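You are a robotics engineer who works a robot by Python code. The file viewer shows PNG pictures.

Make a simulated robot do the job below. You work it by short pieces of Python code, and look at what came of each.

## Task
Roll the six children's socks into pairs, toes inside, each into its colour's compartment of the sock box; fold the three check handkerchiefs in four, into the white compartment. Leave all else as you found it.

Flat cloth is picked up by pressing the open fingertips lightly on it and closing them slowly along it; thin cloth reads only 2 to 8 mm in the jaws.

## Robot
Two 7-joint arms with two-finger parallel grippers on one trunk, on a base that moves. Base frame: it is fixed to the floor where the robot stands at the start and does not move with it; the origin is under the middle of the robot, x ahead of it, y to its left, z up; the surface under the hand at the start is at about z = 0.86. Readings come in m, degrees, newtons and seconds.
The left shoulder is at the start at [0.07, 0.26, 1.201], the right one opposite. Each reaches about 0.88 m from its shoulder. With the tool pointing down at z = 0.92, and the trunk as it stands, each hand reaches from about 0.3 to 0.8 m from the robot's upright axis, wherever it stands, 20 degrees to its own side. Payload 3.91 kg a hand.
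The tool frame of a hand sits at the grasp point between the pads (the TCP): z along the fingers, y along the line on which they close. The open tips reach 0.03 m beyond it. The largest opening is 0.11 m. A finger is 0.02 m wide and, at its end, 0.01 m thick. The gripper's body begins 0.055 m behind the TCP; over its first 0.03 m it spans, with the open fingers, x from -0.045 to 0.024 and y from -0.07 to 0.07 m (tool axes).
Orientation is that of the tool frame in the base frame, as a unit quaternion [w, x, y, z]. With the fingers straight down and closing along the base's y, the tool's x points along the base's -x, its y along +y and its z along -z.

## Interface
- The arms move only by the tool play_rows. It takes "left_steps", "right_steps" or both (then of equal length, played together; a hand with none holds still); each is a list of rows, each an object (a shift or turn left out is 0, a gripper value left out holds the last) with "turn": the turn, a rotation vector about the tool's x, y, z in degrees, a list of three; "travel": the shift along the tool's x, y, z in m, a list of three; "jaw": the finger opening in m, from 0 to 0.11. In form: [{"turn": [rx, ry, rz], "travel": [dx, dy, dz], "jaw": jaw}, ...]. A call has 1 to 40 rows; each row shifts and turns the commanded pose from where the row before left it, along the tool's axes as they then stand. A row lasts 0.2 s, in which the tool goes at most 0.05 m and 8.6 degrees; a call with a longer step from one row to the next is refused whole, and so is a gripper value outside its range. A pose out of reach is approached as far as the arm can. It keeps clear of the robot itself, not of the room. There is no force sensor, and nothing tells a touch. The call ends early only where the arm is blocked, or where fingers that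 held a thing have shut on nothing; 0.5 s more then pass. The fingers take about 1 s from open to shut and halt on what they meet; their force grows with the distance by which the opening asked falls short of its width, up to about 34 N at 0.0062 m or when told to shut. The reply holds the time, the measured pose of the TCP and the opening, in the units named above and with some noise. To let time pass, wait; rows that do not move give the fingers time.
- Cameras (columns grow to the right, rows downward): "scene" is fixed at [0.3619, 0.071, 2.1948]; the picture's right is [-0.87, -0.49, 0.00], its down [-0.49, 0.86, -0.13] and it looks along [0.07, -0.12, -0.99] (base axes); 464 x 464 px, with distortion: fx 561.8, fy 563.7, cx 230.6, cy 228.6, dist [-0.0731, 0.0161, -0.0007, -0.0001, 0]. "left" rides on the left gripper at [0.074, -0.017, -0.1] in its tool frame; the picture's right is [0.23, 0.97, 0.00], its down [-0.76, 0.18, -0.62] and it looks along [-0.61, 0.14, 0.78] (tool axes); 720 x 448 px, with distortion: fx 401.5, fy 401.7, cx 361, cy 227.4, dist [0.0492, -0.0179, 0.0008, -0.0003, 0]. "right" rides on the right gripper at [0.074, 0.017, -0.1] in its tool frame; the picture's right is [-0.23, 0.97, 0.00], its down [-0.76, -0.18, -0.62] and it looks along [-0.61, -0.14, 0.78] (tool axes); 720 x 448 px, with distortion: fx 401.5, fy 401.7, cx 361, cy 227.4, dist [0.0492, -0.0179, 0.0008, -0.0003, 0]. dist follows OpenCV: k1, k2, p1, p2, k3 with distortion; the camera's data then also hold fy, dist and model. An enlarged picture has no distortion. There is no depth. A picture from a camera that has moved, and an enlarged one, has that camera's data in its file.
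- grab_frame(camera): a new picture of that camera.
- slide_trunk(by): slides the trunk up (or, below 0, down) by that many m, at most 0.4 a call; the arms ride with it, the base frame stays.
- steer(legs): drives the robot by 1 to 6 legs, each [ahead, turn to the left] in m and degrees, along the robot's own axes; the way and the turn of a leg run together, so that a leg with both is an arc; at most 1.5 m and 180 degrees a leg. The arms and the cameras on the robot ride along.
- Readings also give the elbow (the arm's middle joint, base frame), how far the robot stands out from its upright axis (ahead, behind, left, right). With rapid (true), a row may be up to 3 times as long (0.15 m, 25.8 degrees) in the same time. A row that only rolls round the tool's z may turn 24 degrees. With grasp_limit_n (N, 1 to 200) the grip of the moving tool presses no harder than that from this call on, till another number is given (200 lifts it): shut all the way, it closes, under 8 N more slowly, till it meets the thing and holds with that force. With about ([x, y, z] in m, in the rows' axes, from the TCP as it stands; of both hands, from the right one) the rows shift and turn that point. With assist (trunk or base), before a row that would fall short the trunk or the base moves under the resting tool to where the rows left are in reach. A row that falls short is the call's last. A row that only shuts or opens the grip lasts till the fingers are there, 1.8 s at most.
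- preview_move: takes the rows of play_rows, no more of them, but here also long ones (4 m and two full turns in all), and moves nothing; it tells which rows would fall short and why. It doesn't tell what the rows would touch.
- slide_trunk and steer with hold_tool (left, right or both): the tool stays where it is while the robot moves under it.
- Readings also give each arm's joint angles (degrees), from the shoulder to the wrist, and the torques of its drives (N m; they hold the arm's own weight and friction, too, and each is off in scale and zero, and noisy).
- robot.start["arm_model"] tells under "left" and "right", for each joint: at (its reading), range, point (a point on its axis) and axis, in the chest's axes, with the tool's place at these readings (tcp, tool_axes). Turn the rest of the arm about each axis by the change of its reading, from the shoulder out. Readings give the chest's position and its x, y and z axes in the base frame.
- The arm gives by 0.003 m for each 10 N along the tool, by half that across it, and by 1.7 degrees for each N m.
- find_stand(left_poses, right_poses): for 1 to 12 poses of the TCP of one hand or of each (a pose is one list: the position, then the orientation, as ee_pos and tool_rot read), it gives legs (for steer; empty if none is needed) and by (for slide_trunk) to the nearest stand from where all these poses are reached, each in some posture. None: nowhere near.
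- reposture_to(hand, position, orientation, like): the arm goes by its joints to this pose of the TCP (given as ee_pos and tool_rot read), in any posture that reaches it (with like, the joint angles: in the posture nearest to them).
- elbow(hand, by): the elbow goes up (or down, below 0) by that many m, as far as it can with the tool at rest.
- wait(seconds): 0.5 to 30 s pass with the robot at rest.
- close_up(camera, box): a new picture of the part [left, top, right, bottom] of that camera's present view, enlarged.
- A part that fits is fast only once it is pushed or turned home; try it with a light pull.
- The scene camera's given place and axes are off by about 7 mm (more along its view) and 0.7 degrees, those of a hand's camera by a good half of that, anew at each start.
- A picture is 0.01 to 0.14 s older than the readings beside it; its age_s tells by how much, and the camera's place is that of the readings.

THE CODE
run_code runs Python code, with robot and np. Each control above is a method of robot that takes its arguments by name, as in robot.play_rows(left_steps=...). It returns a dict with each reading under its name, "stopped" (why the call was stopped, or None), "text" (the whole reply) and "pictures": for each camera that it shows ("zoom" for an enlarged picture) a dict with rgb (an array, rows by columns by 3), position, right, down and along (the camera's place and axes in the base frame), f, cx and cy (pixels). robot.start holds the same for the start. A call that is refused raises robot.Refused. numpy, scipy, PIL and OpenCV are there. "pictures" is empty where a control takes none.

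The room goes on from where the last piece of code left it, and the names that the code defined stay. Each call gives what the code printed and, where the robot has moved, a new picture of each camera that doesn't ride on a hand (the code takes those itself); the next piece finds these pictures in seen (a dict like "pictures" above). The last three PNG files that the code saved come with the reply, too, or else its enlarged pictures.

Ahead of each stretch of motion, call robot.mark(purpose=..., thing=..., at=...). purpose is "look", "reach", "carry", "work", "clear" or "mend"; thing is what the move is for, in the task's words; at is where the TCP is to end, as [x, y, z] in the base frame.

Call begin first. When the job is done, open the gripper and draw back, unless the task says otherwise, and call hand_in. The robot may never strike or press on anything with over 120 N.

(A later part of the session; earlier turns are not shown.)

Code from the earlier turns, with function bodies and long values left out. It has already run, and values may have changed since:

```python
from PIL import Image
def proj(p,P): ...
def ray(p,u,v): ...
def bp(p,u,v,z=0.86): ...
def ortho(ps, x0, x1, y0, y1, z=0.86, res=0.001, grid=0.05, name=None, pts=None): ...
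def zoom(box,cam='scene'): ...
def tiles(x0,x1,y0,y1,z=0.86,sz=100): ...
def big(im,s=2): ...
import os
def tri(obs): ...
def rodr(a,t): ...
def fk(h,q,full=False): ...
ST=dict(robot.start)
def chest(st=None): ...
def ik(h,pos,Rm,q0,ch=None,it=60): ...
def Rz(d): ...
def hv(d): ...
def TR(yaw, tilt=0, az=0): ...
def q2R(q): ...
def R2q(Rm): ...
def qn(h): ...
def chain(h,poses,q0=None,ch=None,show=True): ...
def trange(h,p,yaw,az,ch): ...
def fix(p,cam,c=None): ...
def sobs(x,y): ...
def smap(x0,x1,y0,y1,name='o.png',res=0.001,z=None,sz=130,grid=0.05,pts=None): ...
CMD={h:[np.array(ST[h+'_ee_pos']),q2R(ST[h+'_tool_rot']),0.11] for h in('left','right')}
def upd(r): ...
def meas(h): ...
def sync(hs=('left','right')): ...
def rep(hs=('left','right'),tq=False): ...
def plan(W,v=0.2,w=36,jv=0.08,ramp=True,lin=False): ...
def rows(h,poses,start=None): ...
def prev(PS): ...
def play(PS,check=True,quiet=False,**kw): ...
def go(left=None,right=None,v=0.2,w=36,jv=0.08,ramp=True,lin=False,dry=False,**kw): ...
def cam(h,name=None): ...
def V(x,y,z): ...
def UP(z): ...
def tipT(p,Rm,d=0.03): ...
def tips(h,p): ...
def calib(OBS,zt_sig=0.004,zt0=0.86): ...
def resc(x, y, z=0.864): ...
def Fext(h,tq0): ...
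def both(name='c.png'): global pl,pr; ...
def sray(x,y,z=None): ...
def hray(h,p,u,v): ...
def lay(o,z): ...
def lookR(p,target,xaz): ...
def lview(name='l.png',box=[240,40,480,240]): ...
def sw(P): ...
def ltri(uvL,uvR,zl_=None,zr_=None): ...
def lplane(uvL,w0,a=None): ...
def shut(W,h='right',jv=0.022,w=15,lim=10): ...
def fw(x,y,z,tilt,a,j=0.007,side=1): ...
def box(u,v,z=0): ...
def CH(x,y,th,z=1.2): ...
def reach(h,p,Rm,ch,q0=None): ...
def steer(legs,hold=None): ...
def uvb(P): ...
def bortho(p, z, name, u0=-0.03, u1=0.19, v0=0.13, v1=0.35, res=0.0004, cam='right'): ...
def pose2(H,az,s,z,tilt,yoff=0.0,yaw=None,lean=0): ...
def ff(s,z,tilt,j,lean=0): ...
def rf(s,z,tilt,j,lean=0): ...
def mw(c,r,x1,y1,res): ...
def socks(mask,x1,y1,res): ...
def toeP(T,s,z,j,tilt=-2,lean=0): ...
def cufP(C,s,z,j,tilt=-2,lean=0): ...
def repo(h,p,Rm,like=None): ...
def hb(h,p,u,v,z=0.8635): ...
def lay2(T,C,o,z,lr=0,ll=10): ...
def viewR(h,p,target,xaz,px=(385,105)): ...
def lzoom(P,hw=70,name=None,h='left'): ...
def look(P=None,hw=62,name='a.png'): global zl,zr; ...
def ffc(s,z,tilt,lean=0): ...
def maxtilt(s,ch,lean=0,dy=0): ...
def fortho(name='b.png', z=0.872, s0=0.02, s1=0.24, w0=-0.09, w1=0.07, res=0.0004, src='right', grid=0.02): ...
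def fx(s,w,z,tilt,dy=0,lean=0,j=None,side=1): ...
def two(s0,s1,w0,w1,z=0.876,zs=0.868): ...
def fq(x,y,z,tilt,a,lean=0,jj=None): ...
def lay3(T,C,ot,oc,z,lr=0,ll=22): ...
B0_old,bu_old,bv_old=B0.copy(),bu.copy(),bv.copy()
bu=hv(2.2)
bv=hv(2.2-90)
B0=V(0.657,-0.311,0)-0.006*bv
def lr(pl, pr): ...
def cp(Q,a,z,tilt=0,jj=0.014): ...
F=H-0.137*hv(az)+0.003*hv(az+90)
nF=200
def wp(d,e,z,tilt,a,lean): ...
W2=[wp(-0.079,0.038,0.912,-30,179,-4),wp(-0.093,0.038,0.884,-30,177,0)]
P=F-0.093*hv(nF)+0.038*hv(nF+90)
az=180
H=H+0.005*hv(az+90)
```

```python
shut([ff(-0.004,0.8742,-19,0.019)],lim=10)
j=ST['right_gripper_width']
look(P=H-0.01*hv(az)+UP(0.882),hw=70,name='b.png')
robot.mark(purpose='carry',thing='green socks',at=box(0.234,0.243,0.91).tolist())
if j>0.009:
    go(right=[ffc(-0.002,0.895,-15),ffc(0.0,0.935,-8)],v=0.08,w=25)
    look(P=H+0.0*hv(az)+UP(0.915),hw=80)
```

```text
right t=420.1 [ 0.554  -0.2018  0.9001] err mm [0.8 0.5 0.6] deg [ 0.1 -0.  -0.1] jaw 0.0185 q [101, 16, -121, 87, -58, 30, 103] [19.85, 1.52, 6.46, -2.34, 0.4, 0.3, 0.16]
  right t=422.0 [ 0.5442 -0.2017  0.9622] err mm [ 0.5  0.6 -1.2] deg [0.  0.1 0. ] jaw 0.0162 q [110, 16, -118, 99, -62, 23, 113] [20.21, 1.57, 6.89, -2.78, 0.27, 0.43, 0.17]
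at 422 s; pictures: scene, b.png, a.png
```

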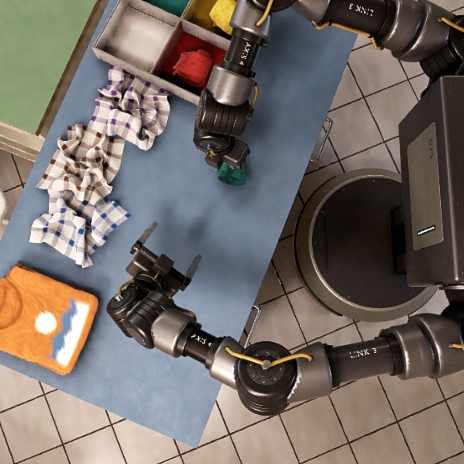

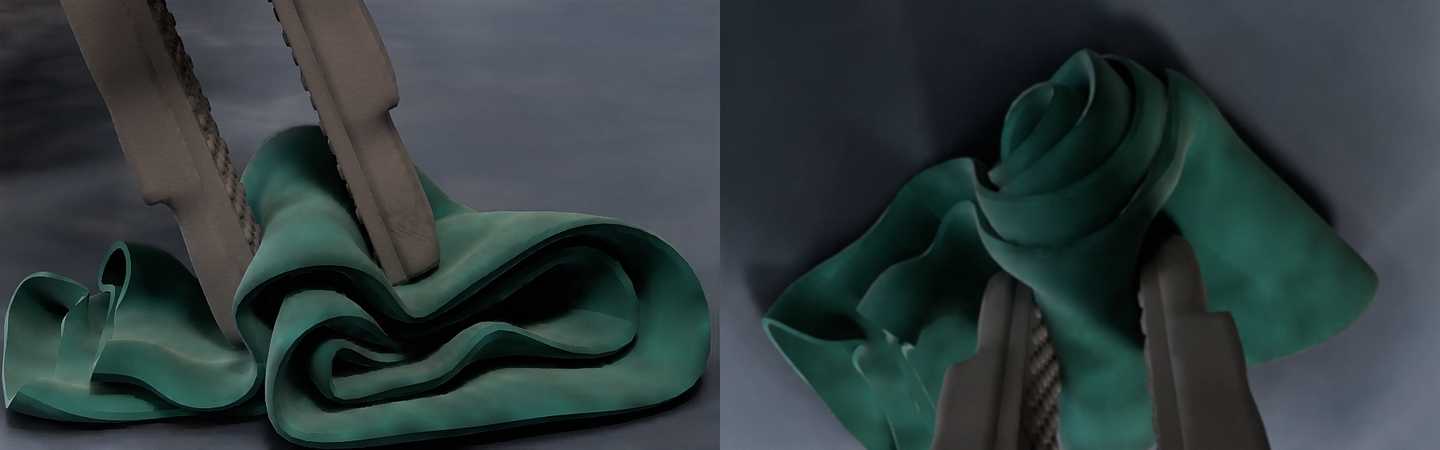

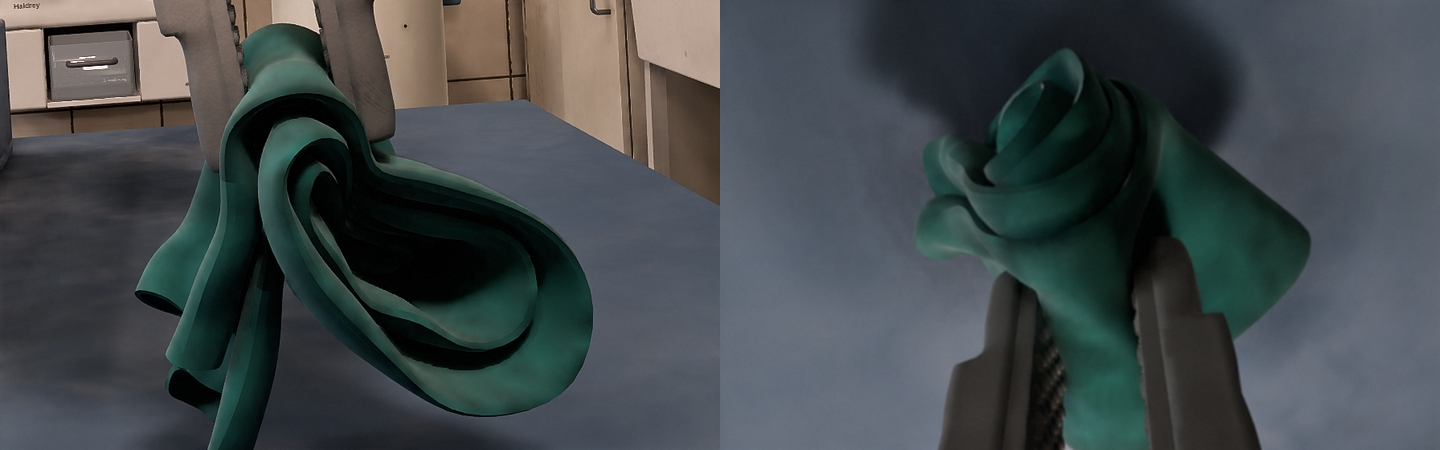

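```python
j=0.0162
Ht=H.copy();Hb=box(0.24,0.243,0)
def cq(P,a,z,tilt): return pose2(P,a,0,z,tilt,j/2)
W=[cq(Ht+V(0.03,-0.02,0),195,0.98,-5),cq(V(0.68,-0.33,0),250,1.0,-3),cq(V(0.81,-0.47,0),315,1.0,-10),cq(Hb+0.012*bu,362.2,0.985,-28),cq(Hb+0.016*bu,362.2,0.925,-32)]
go(right=W,v=0.14,w=42,dry=True)
go(right=W,v=0.14,w=42)
H=Hb.copy();az=2.2
p=cam('right','a.png')
bortho(p,0.917,'c.png',0.0,0.34,0.14,0.34)
```

```text
26 every row is in reach
  right t=428.0 [ 0.9007 -0.5384  0.9445] err mm [ 1.5  0.5 -1.6] deg [-0.   0.2  0.2] jaw 0.0148 q [102, 56, -120, 73, -50, -10, -135] [18.93, -1.71, 7.69, -2.44, 1.02, -0.2, 0.13]
at 428 s; pictures: scene, a.png, c.png
```

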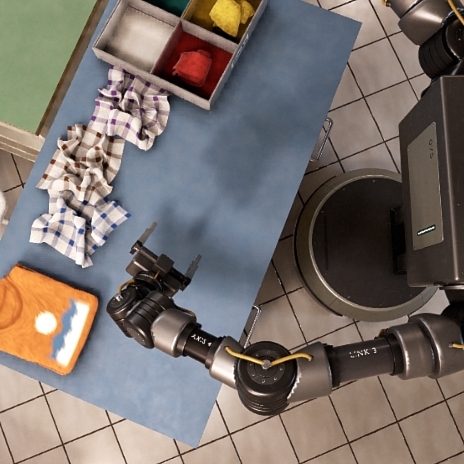

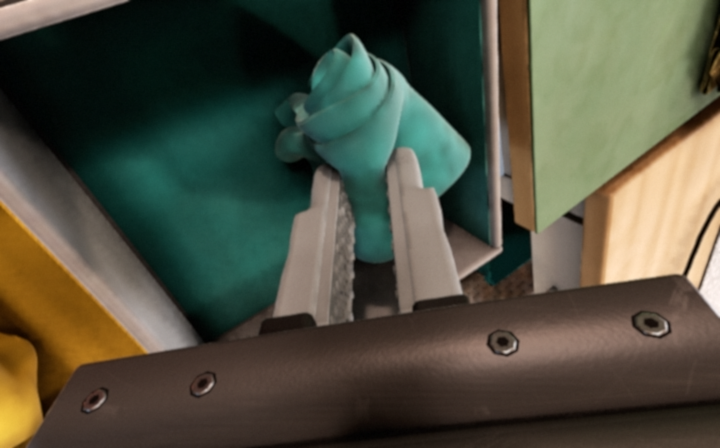

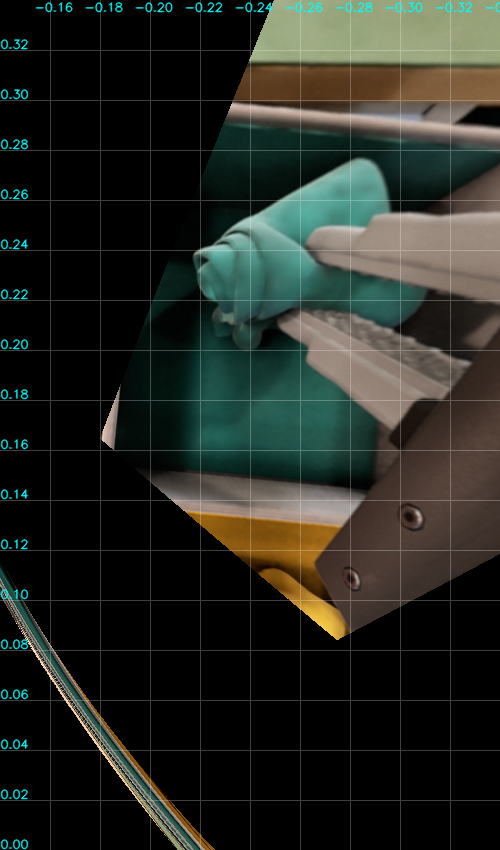

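```python
def bortho(p,z,name,u0,u1,v0,v1,h='right',res=0.0004):
    q=dict(fix(p,h));Rb=Rz(-np.degrees(np.arctan2(bu[1],bu[0])));q['position']=Rb@(q['position']-B0)
    for k in('right','down','along'):q[k]=Rb@q[k]
    return ortho([q],u0,u1,-v1,-v0,z=z,res=res,grid=0.02,name=name)
j=0.0148
go(right=[ffc(0.016,0.908,-34),ffc(0.007,0.897,-34)],v=0.04,w=20,quiet=True)
z1=zoom([220,10,500,230],'right')
go(right=[ffc(-0.004,0.886,-32)],v=0.04,w=20)
z2=zoom([220,10,500,230],'right')
Image.fromarray(np.hstack([z1['rgb'],z2['rgb']])).save('a.png')
```

```text
right t=430.5 [ 0.8809 -0.539   0.9074] err mm [ 1.1  0.6 -0.1] deg [-0.1 -0.4 -0. ] jaw 0.0151 q [98, 58, -121, 78, -46, -15, -133] [15.8, -0.53, 6.89, -1.48, 0.44, 0.21, 0.11]
at 431 s; pictures: scene, a.png
```

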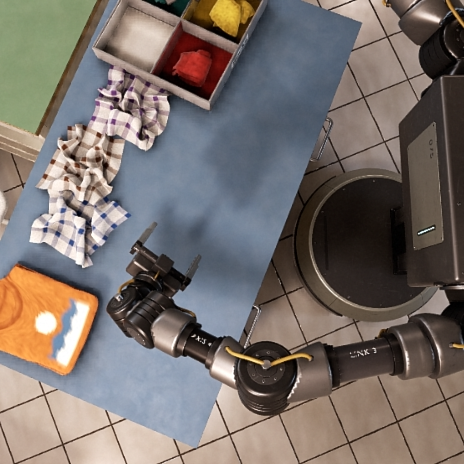

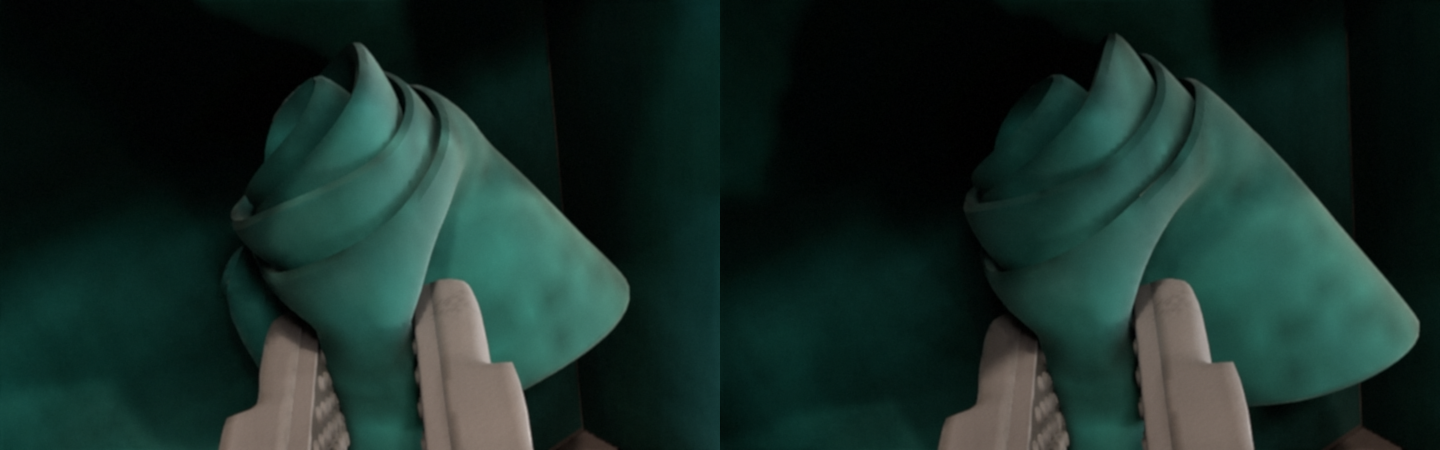

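```python
CMD['right'][2]=0.015
robot.mark(purpose='clear',thing='green socks',at=ff(-0.02,0.96,-15,0.04)[0].tolist())
go(right=[ff(-0.005,0.883,-24,0.024),ff(-0.006,0.885,-17,0.036),ff(-0.006,0.91,-16,0.04),ff(-0.02,0.965,-14,0.04)],v=0.06,w=22,jv=0.04,grasp_limit_n=200)
p=cam('right','a.png')
bortho(p,0.885,'c.png',0.0,0.34,0.14,0.34)
```

```text
right t=433.4 [ 0.8601 -0.5405  0.9883] err mm [ 0.8 -0.1 -1. ] deg [0.2 0.2 0.1] jaw 0.0398 q [109, 51, -121, 64, -70, 9, -139] [18.69, -4.21, 7.2, -2.57, 0.52, 0.22, 0.18]
at 433 s; pictures: scene, a.png, c.png
```

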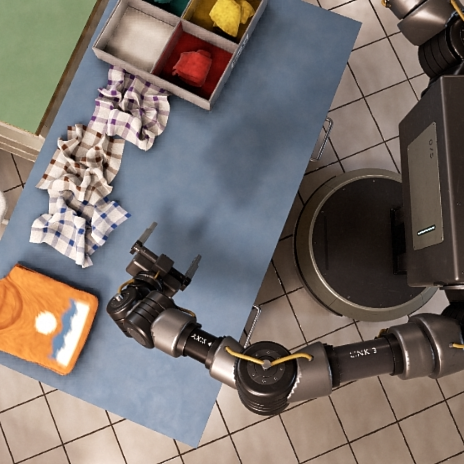

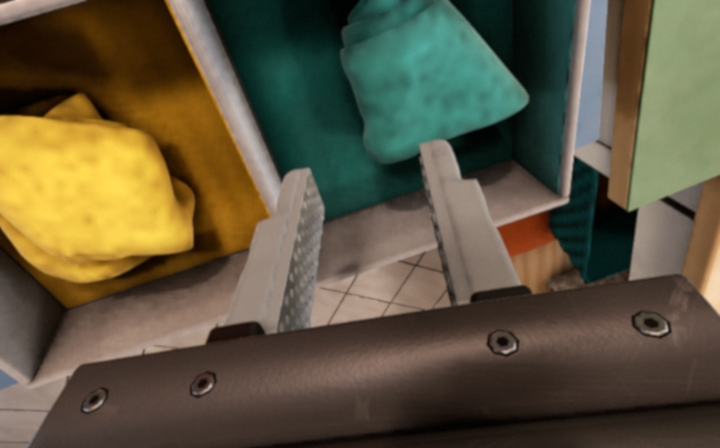

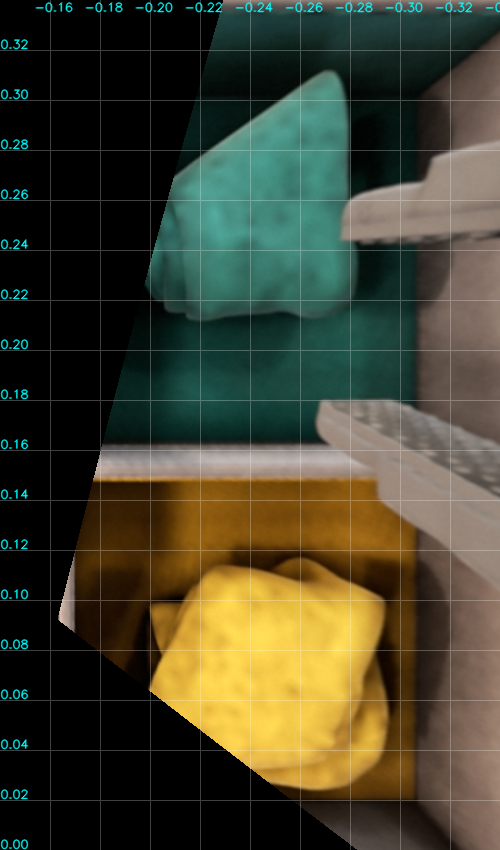

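```python
smap(0.66,1.0,-0.34,-0.08,name='o.png',res=0.00035,sz=78,grid=0.02,z=0.868)
smap(0.70,1.0,-0.17,0.09,name='b.png',res=0.00035,sz=78,grid=0.02,z=0.868)
smap(0.64,0.94,-0.04,0.24,name='c.png',res=0.00035,sz=78,grid=0.02,z=0.868)
```

```text
at 433 s; pictures: o.png, b.png, c.png
```

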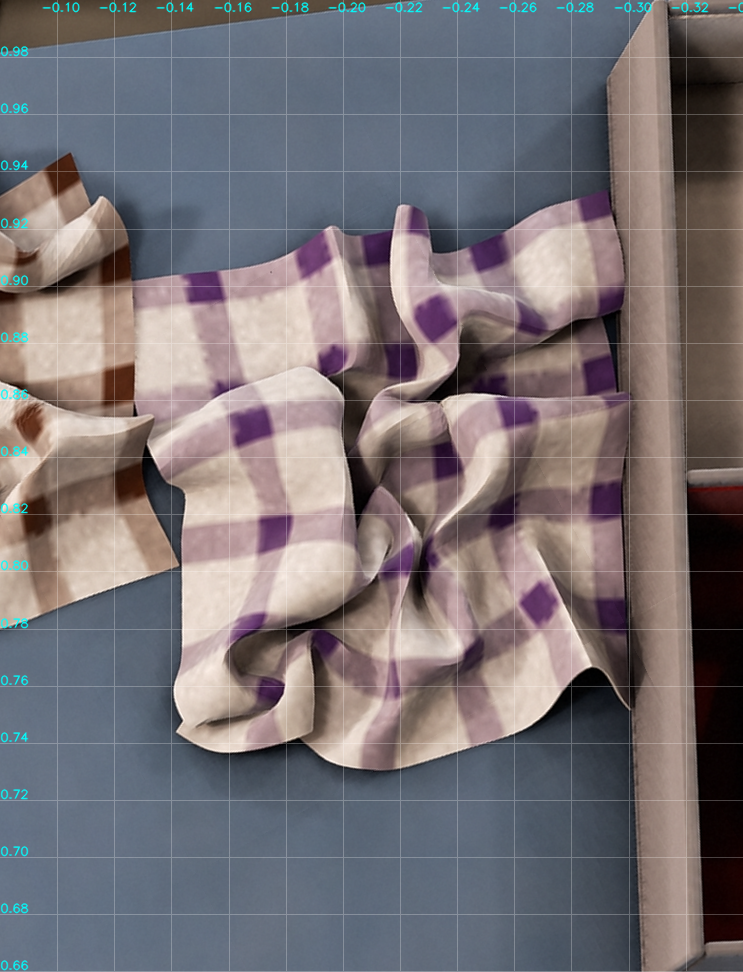

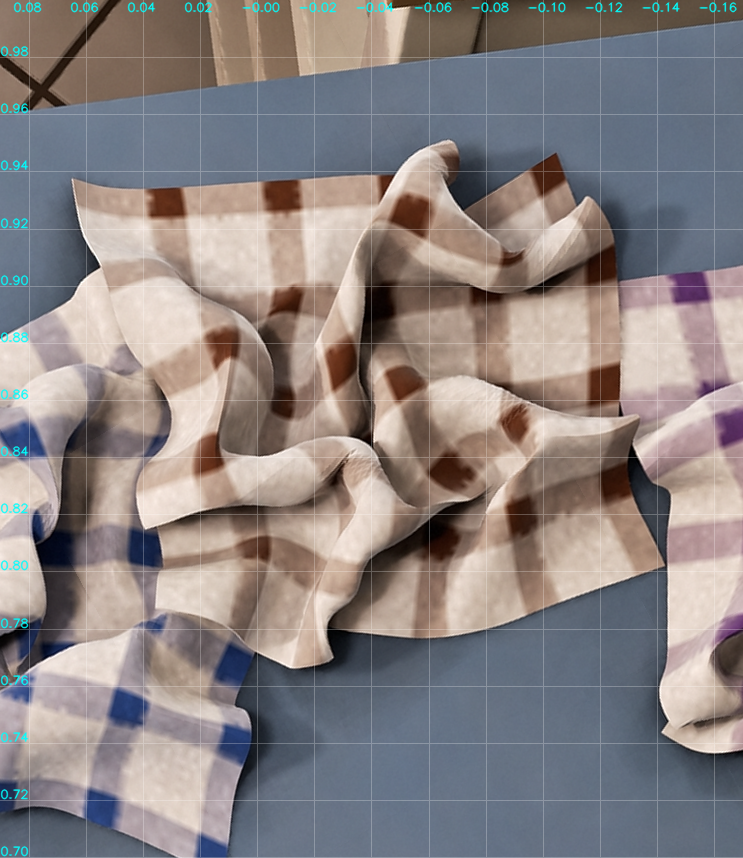

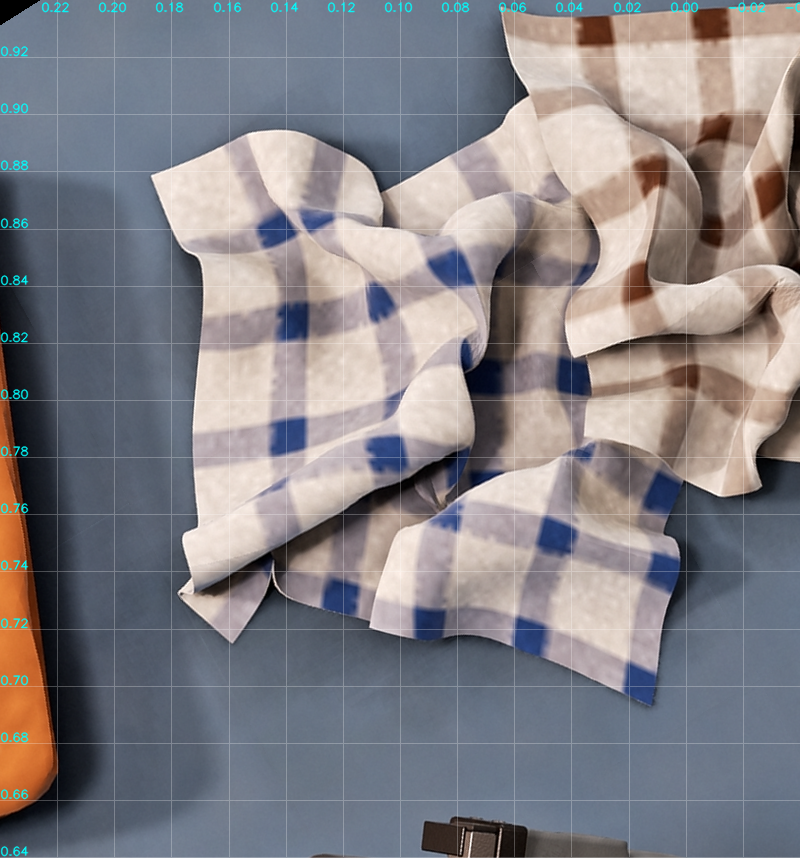

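```python
Cn=V(0.823,-0.462,0);Co=B0_old+0.156*bu_old+0.164*bv_old
G=Cn+0.05*bv;G2=Co+0.05*bv_old;print(G,G2)
robot.mark(purpose='mend',thing='sock box',at=(G+UP(0.925)).tolist())
go(right=[cp(G+0.01*bu,2.2,0.955,-5,0.036),cp(G,2.2,0.928,0,0.034)],v=0.12,w=30)
p=cam('right','a.png');bortho(p,0.917,'c.png',0.04,0.30,0.12,0.34)
```

```text
[ 0.82491939 -0.51196315  0.        ] [ 0.85526642 -0.53116856  0.        ]
  right t=435.0 [ 0.8258 -0.5107  0.9571] err mm [ 0.9  1.3 -0.9] deg [-0.   0.2  0.1] jaw 0.0328 q [104, 43, -122, 54, -77, 22, -142] [21.24, -1.51, 5.66, -3.05, 0.15, 0.22, 0.25]
at 435 s; pictures: scene, a.png, c.png
```

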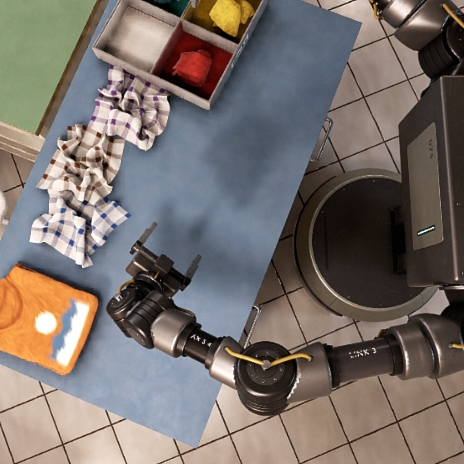

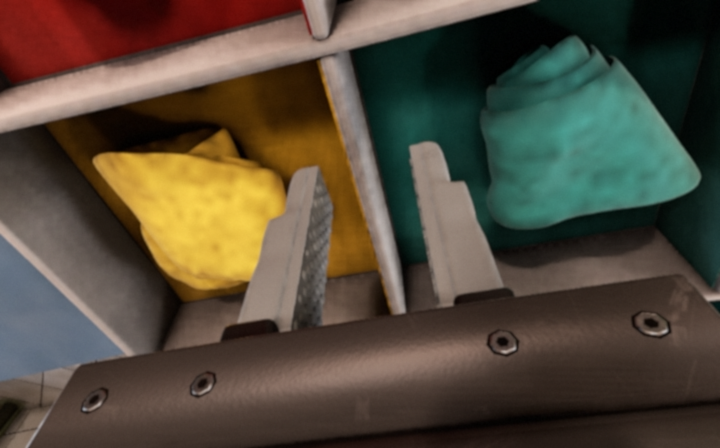

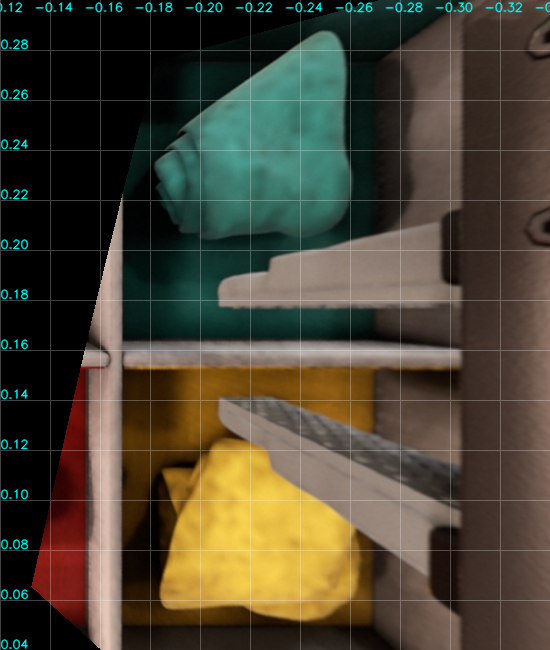

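```python
G=G-0.0015*bu
go(right=[cp(G,2.2,0.895,0,0.02)],v=0.06,jv=0.04,quiet=True)
print(prev(plan({'right':[cp(G2,7.7,0.8955,0,0.0)]},0.04,10)))
go(right=[(None,None,0.0)],ramp=False,jv=0.2,grasp_limit_n=20)
go(right=[cp(G2,7.7,0.8955,0,0.0)[:2]],v=0.04,w=8)
smap(0.60,1.04,-0.62,-0.20,res=0.0006,sz=100,z=0.917,grid=0.02)
```

```text
every row is in reach
  right t=437.5 [ 0.8245 -0.5117  0.9239] err mm [ 1.1  0.3 -1.1] deg [-0.   0.2  0.1] jaw 0.005 q [100, 43, -122, 54, -74, 20, -140] [20.18, -1.37, 5.98, -2.6, 0.36, 0.21, 0.14]
  right t=439.6 [ 0.8565 -0.5303  0.9238] err mm [ 1.2  0.9 -1.7] deg [0.2 0.2 0.2] jaw 0.005 q [98, 36, -131, 36, -72, 33, -155] [23.33, -1.44, 3.76, -5.33, 0.1, 0.04, 0.14]
at 440 s; pictures: scene, o.png
```

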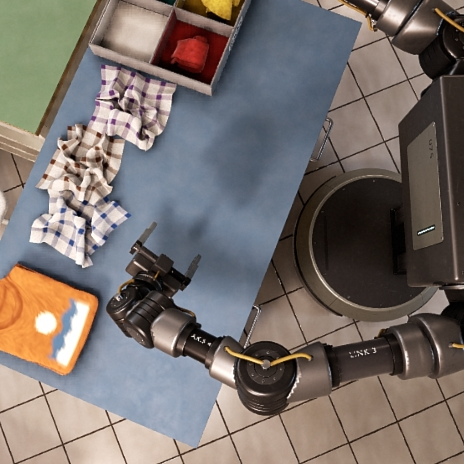

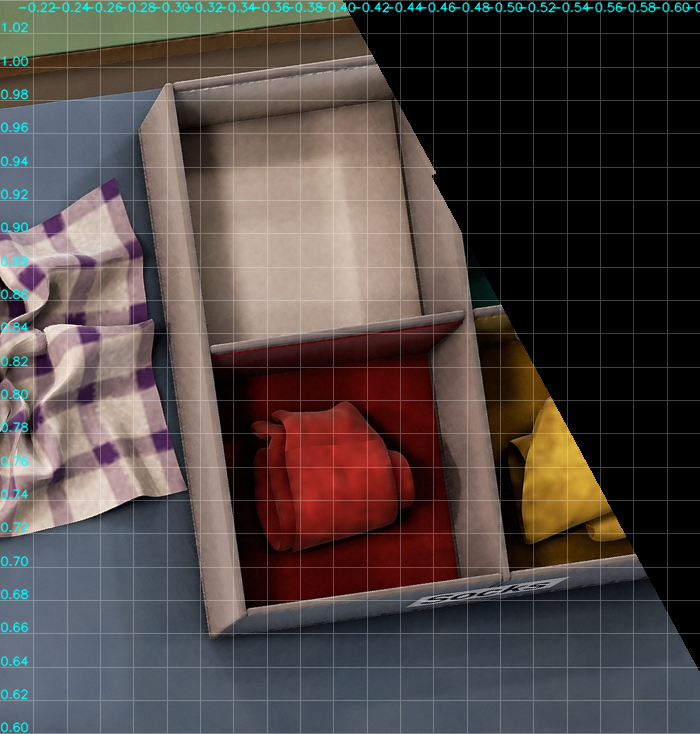

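```python
bu=hv(8.2);bv=hv(8.2-90);B0=V(0.672,-0.347,0)-0.006*bv
smap(0.70,0.82,-0.37,-0.25,name='o.png',res=0.00018,sz=78,grid=0.02,z=0.862)
z=lzoom(V(0.7625,-0.327,0.865),40,'a.png')
smap(0.70,1.0,-0.35,-0.09,name='b.png',res=0.00035,sz=78,grid=0.02,z=0.864)
```

```text
at 440 s; pictures: o.png, a.png, b.png
```

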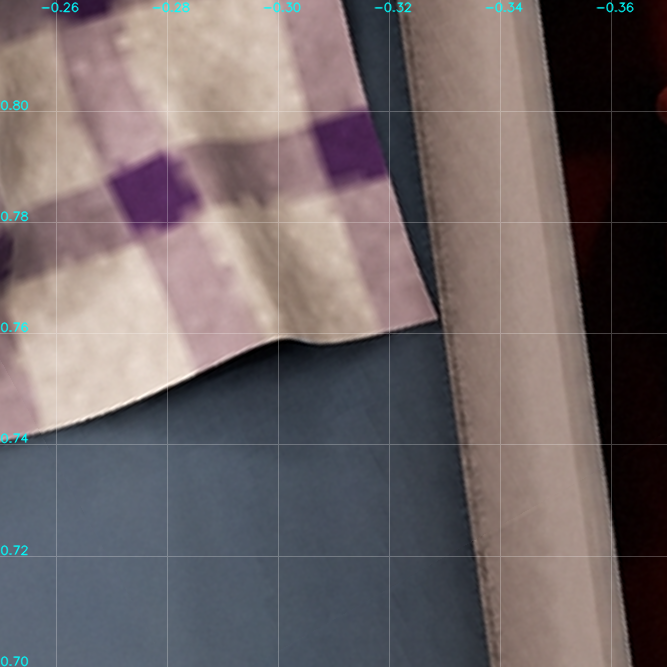

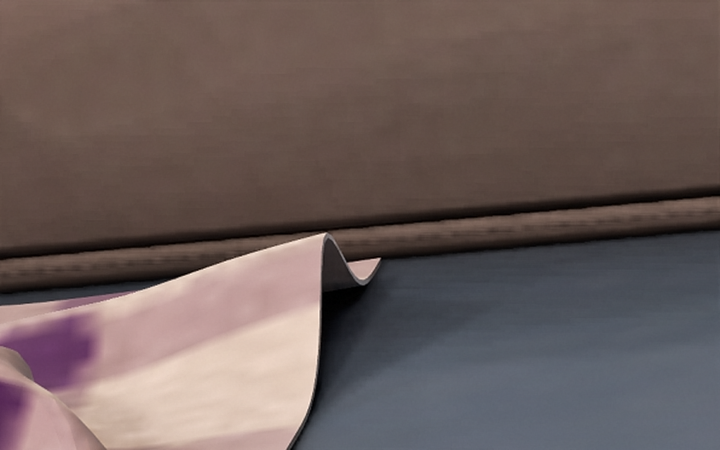

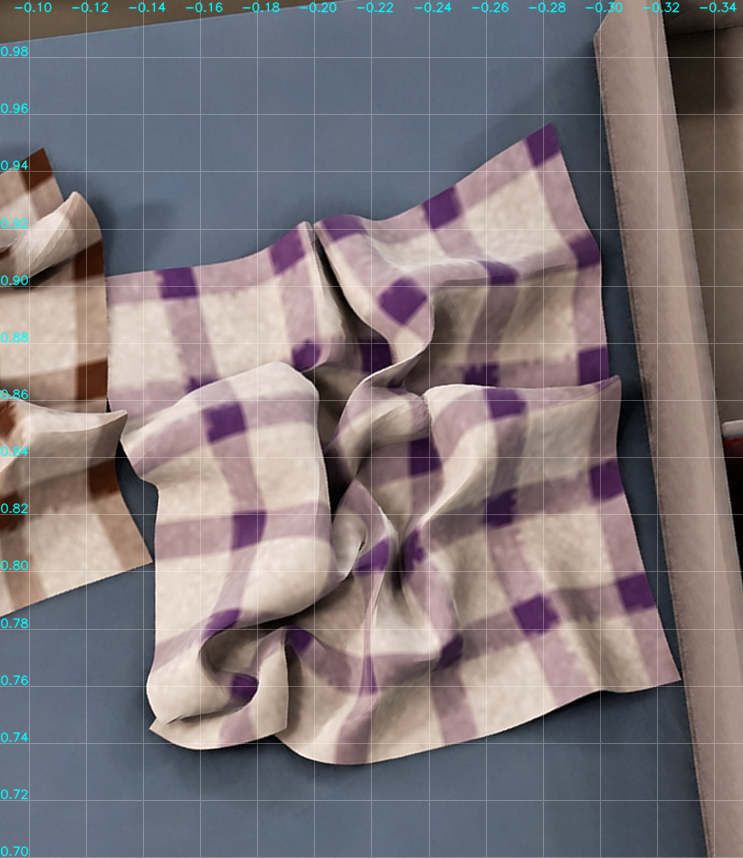

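```python
p=cam('left','c.png');print(proj(fix(p,'left'),V(0.745,-0.145,0.865)))
z=lzoom(V(0.755,-0.16,0.87),75,'a.png')
smap(0.71,0.83,-0.23,-0.11,name='o.png',res=0.00018,sz=78,grid=0.02,z=0.864)
q=np.array(ST['left_joint angles']);p_,R_,P_,A_=fk('left',q,True);print(np.linalg.norm(p_-P_,axis=1).round(3),P_.round(3))
```

```text
[604.97008122  51.19054762]
[0.608 0.625 0.545 0.394 0.231 0.19  0.135] [[ 0.07   0.188  0.   ]
 [ 0.07   0.26   0.   ]
 [ 0.179  0.289  0.014]
 [ 0.441  0.331  0.031]
 [ 0.643  0.231 -0.033]
 [ 0.693  0.219 -0.091]
 [ 0.675  0.181 -0.126]]
at 440 s; pictures: c.png, a.png, o.png
```

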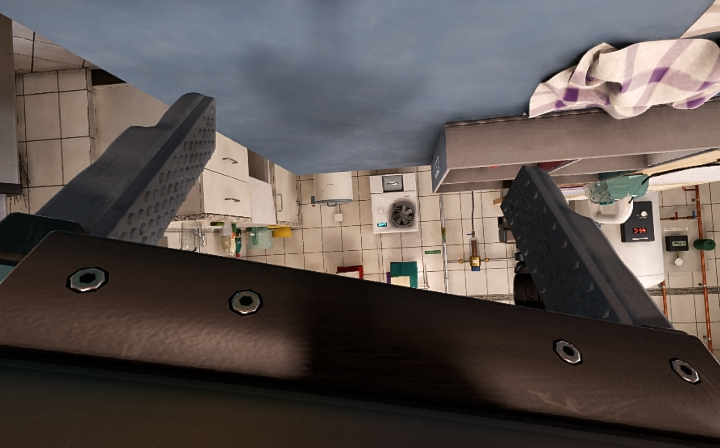

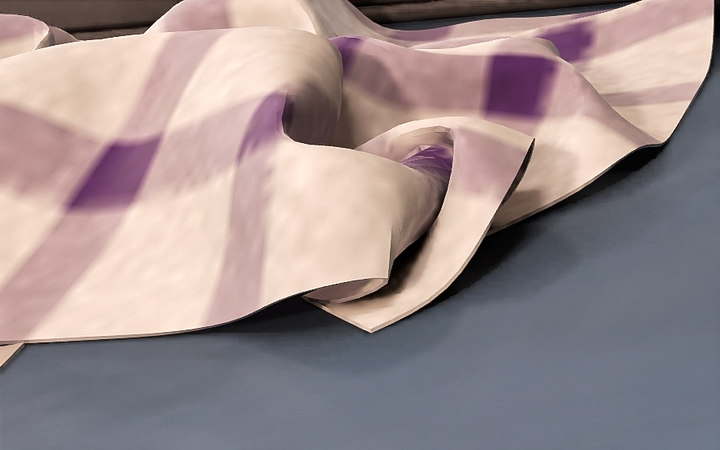

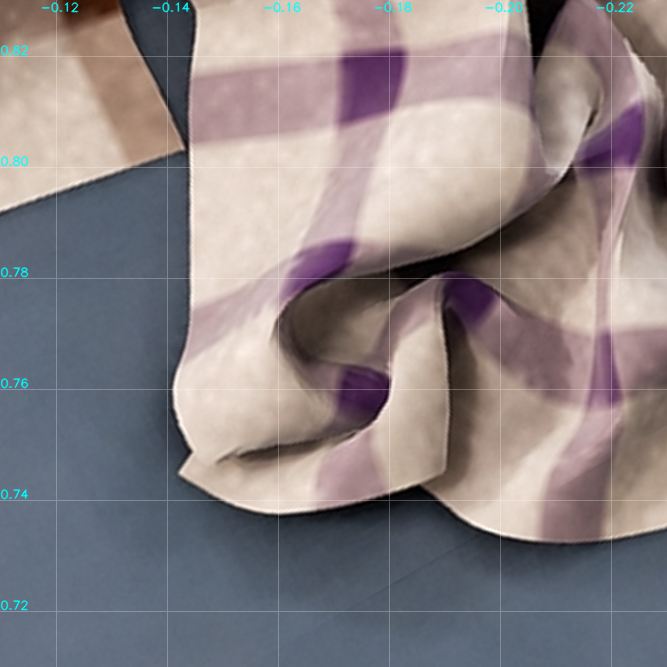

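```python
def lp(x,y,z,tilt,a=0,jj=0.004,lean=0):
    # left hand shut, body leaning toward the robot; (x,y,z) is the lowest tip edge
    p,Rm=pose2(V(x,y,0),a,0,z,-tilt,-(jj/2+0.008),None,lean);return (p,Rm,jj)
WL=[(V(0.62,-0.08,0.98),lp(0,0,0,20,-5)[1],0.05),lp(0.735,-0.21,0.91,30,-8),lp(0.746,-0.222,0.875,32,-8),lp(0.746,-0.222,0.8595,32,-8)]
W2=[lp(0.72,-0.20,0.8597,30,-8),lp(0.58,-0.145,0.8597,20,-4),lp(0.435,-0.10,0.8597,10,0)]
go(left=WL+W2,v=0.15,w=35,dry=True)
robot.mark(purpose='reach',thing='purple handkerchief',at=WL[-1][0].tolist())
go(left=WL[:3],v=0.16,w=36,jv=0.09,grasp_limit_n=200)
go(left=WL[3:],v=0.04)
cam('left','a.png');print(ST['right_gripper_width'])
```

```text
27 left hand would fall short: row 12, 13, 14 (row 12: joint 2 at its end (1 is at the shoulder); short by 0.006 m and 0.0 degrees; another posture of the arm reaches the last pose; with assist the robot looks for a place from which the rows are in reach)
PREVIEW 15 left hand would fall short: row 12, 13, 14 (row 12: joint 2 at its end (1 is at the shoulder); short by 0.017 m and 1.0 degrees; no clear posture reaches the last pose from here; it does with the base 0.1 m ahead and 0.0 to the left; it does with the tool turned by [-4.0, -30.0, 0.0] degrees about the base axes; with assist the robot looks for a place from which the rows are in reach)
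Traceback (most recent call last):
  File "code191", line 8, in <module>
    go(left=WL[:3],v=0.16,w=36,jv=0.09,grasp_limit_n=200)
    ~~^^^^^^^^^^^^^^^^^^^^^^^^^^^^^^^^^^^^^^^^^^^^^^^^^^^
  File "code8", line 71, in go
    return play(PS,**kw)
  File "code8", line 57, in play
    if 'fall short' in t: print('PREVIEW',n,t);raise RuntimeError('short')
                                               ^^^^^^^^^^^^^^^^^^^^^^^^^^^
RuntimeError: short
at 440 s; pictures: scene
```

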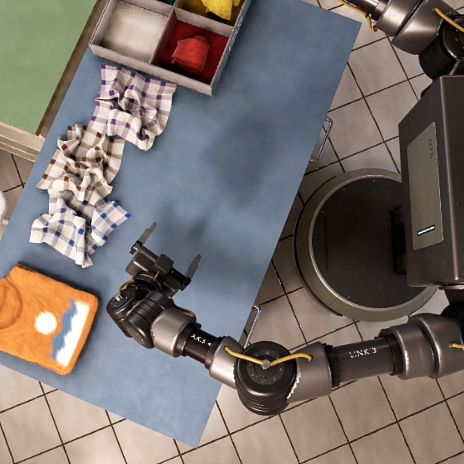

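```python
for (x,y,t,a) in ((0.744,-0.215,40,-15),(0.744,-0.205,40,-22),(0.745,-0.165,38,-12),(0.745,-0.165,40,-20),(0.745,-0.21,42,-28)):
    WL=[(V(0.62,-0.06,0.98),lp(0,0,0,24,-5)[1],0.05),lp(x-0.01,y+0.01,0.91,t,a),lp(x,y,0.875,t,a),lp(x,y,0.8595,t,a)]
    print(x,y,t,a,end=' ');go(left=WL,v=0.16,w=36,jv=0.09,dry=True)
```

```text
0.744 -0.215 40 -15 16 every row is in reach
0.744 -0.205 40 -22 16 every row is in reach
0.745 -0.165 38 -12 15 every row is in reach
0.745 -0.165 40 -20 15 every row is in reach
0.745 -0.21 42 -28 16 every row is in reach
at 440 s; pictures: scene
```

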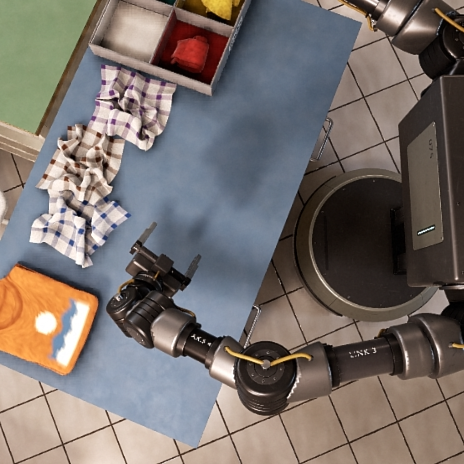

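```python
x,y,t,a=0.744,-0.215,40,-15
WL=[(V(0.62,-0.06,0.98),lp(0,0,0,24,-5)[1],0.05),lp(x-0.01,y+0.01,0.91,t,a),lp(x,y,0.872,t,a)]
go(left=WL,v=0.16,w=36,jv=0.09,quiet=True)
go(left=[lp(x,y,0.8597,t,a)],v=0.04)
print(ST['right_gripper_width'])
robot.mark(purpose='carry',thing='purple handkerchief',at=lp(0.435,-0.10,0.8597,10,0)[0].tolist())
go(left=[lp(0.715,-0.19,0.8597,t-2,a)],v=0.06)
smap(0.62,1.0,-0.37,-0.05,name='b.png',res=0.0005,sz=100,grid=0.02,z=0.864)
```

```text
left t=444.8 [ 0.7326 -0.2131  0.8926] err mm [-0.2 -1.1  3.5] deg [-0.1 -0.3 -0.2] jaw 0.0053 q [70, -23, -65, 29, -41, -29, -24] [18.33, -4.05, 2.04, 3.38, 0.13, -0.57, -0.03]
0.005
  left t=446.4 [ 0.7046 -0.1885  0.8929] err mm [-0.2 -1.2  3.4] deg [-0.1 -0.4 -0.1] jaw 0.0053 q [68, -15, -64, 45, -49, -36, -17] [19.5, -4.65, 3.48, 3.4, -0.04, -0.61, -0.04]
at 446 s; pictures: scene, b.png
```

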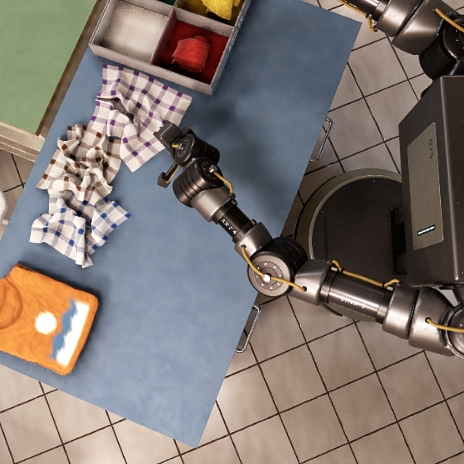

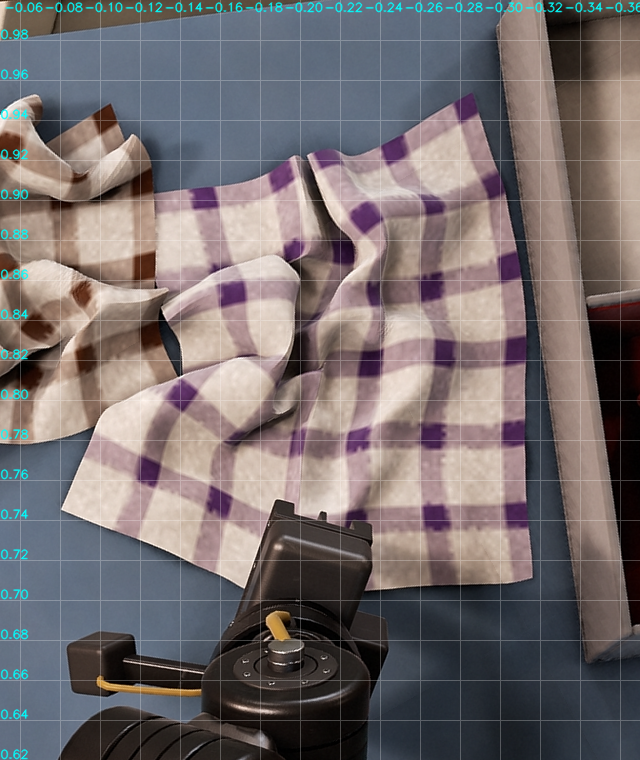

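```python
CMD['right'][2]=0.005
WL=[lp(0.70,-0.183,0.8617,36,-14),lp(0.64,-0.155,0.8615,28,-10),lp(0.53,-0.11,0.8610,17,-2),lp(0.415,-0.075,0.8605,8,7)]
WR=[cp(G2,7.7,0.8965,0,0.03),cp(G2-0.004*bu,7.7,0.945,-2,0.034),cp(G2+V(-0.07,0.04,0),25,0.99,0,0.034),cp(V(0.70,-0.43,0),70,1.01,0,0.03)]
go(left=WL,right=WR,v=0.14,w=40,jv=0.07,grasp_limit_n=200)
smap(0.36,0.96,-0.32,0.12,name='b.png',res=0.0007,sz=110,grid=0.05,z=0.864)
```

```text
left t=449.9 [ 0.4198 -0.0744  0.8928] err mm [-0.9 -0.1  1.2] deg [-0.1 -0.1 -0.3] jaw 0.0059 q [92, 10, -102, 109, -76, -10, 76] [19.5, -0.16, 5.98, 1.05, -0.15, -0.25, -0.06]
  right t=449.9 [ 0.7007 -0.4305  1.0389] err mm [ 0.7 -0.5 -1.1] deg [ 0.1  0.3 -0. ] jaw 0.0305 q [126, 43, -131, 97, -72, 23, -172] [17.7, -4.91, 6.95, -4.8, 0.18, 0.09, 0.0]
at 450 s; pictures: scene, b.png
```

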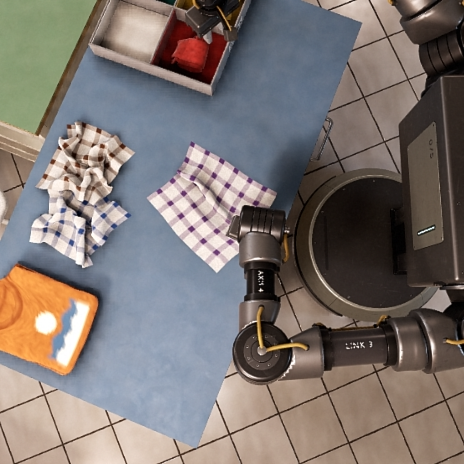

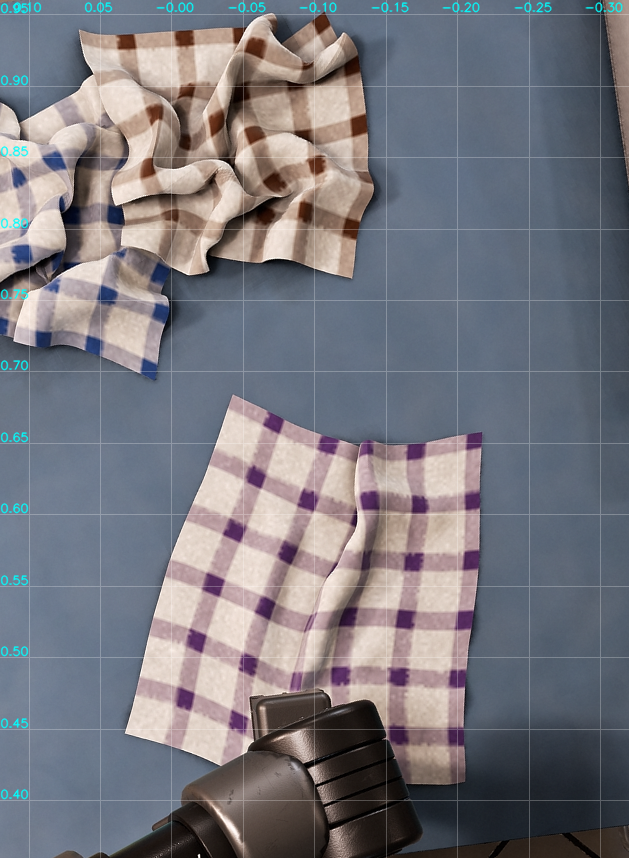

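```python
def hp(h,C,a,s,w,z,tilt=0,jj=0.022,lean=0,side=1):
    # pinch pose at a cloth corner C: s along a (closing line), w along a-90; edge of the finger on the +a side (side=1)
    yaw=a-90+FL[h]
    return (*pose2(V(C[0],C[1],0)+w*hv(a-90),a,s,z,tilt,side*jj/2,yaw,lean),jj)
FL={'left':0,'right':180}
cN=V(0.412,-0.205,0);cF=V(0.657,-0.217,0);aF=87
robot.mark(purpose='reach',thing='purple handkerchief',at=hp('left',cN,aF,0.028,0.011,0.861)[0].tolist())
WL=[lp(0.415,-0.08,0.90,6,10,0.01),hp('left',cN,60,0.06,0.01,0.915,jj=0.022),hp('left',cN,aF,0.028,0.011,0.89)]
WR=[(V(0.68,-0.36,1.02),TR(-70),0.026),(V(0.655,-0.25,0.97),TR(-140),0.022),hp('right',cF,aF,0.028,-0.011,0.89)]
go(left=WL,right=WR,v=0.14,w=42,jv=0.07)
def cornerview(items,z=0.8615,name='b.png',r=0.05):
    global H,az
    ims=[];sv=(H,az)
    for h,C,a in items:
        H,az=V(C[0],C[1],0),a;fortho('c.png',z=z,s0=-0.04,s1=0.08,w0=-r,w1=r,res=0.00025,src=h,grid=0.01 if False else 0.02);ims.append(np.array(Image.open('c.png')))
    H,az=sv;os.remove('c.png');Image.fromarray(np.hstack(ims)).save(name)
cornerview([('left',cN,aF),('right',cF,aF)])
```

```text
left t=455.2 [ 0.4228 -0.1876  0.9191] err mm [-1.1  1.  -0.9] deg [-0.1 -0.1 -0.2] jaw 0.0221 q [101, -9, -107, 102, -70, 7, 167] [19.05, 1.34, 6.94, -0.3, 0.07, -0.47, -0.05]
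  right t=455.2 [ 0.6473 -0.1988  0.9189] err mm [ 0.4  0.6 -1.1] deg [-0.1  0.  -0.1] jaw 0.0235 q [100, 15, -115, 78, -70, 14, 6] [22.97, 1.87, 7.17, -2.78, 0.07, 0.24, 0.1]
at 455 s; pictures: scene, b.png
```

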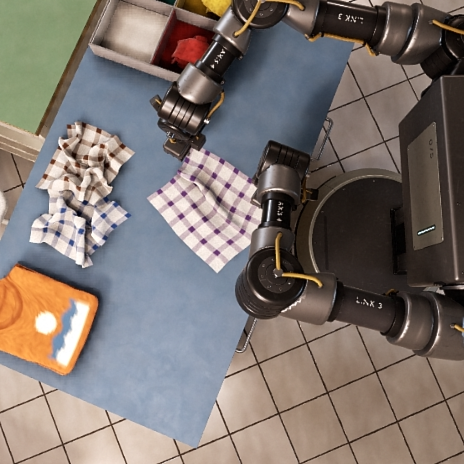

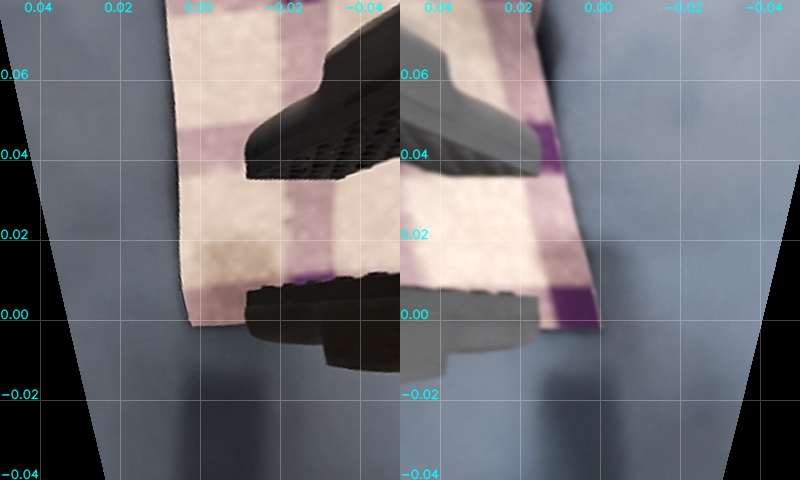

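```python
cN=cN+0.003*hv(aF+90)-0.001*hv(aF);cF=cF-0.002*hv(aF)
def pinch(items,z=0.8602,j0=0.023,hov=0.874,lim=10):
    # items: hand -> function (z,jaw) -> pose
    go(**{h:[f(hov,j0),f(z,j0)] for h,f in items.items()},v=0.06,w=36)
    go(**{h:[f(z,0.012)] for h,f in items.items()},jv=0.022,ramp=False,lin=True,quiet=True,grasp_limit_n=lim)
    go(**{h:[(f(z+0.0005,0.002)[0],None,0.0)] for h,f in items.items()},ramp=False,jv=0.03,v=0.02)
fL=lambda z,jj:hp('left',cN,52,0.034,0.003,z,jj=jj)
fR=lambda z,jj:hp('right',cF,aF,0.029,-0.015,z,jj=jj)
pinch({'left':fL,'right':fR})
def tips(name='a.png',b=[230,20,510,240]):
    zl=zoom(b,'left');zr=zoom(b,'right');Image.fromarray(np.hstack([zl['rgb'],zr['rgb']])).save(name)
tips()
```

```text
left t=457.2 [ 0.4248 -0.1892  0.8913] err mm [-0.4  0.8  1.1] deg [-0.1  0.   0.2] jaw 0.0221 q [100, -11, -113, 100, -64, 6, 132] [17.57, 0.25, 5.71, -0.14, 0.28, -0.35, -0.02]
  right t=457.2 [ 0.6427 -0.1999  0.8914] err mm [-0.1  0.8  1.2] deg [-0.  -0.1 -0.1] jaw 0.0235 q [97, 15, -115, 78, -68, 12, 6] [21.15, 1.63, 6.08, -1.95, 0.26, 0.23, 0.17]
  left t=459.4 [ 0.4306 -0.1818  0.8914] err mm [-1.  -0.1  0.7] deg [-0.2  0.1  0.1] jaw 0.002 q [100, -10, -113, 99, -64, 7, 130] [18.18, 1.08, 5.65, -0.06, -0.22, -0.44, -0.04]
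  right t=459.4 [ 0.6441 -0.1905  0.8915] err mm [ 0.7 -0.2  0.8] deg [-0.  -0.1  0. ] jaw 0.0011 q [97, 14, -116, 76, -68, 12, 6] [20.95, 0.84, 6.64, -1.66, 0.34, 0.06, 0.17]
at 459 s; pictures: scene, a.png
```

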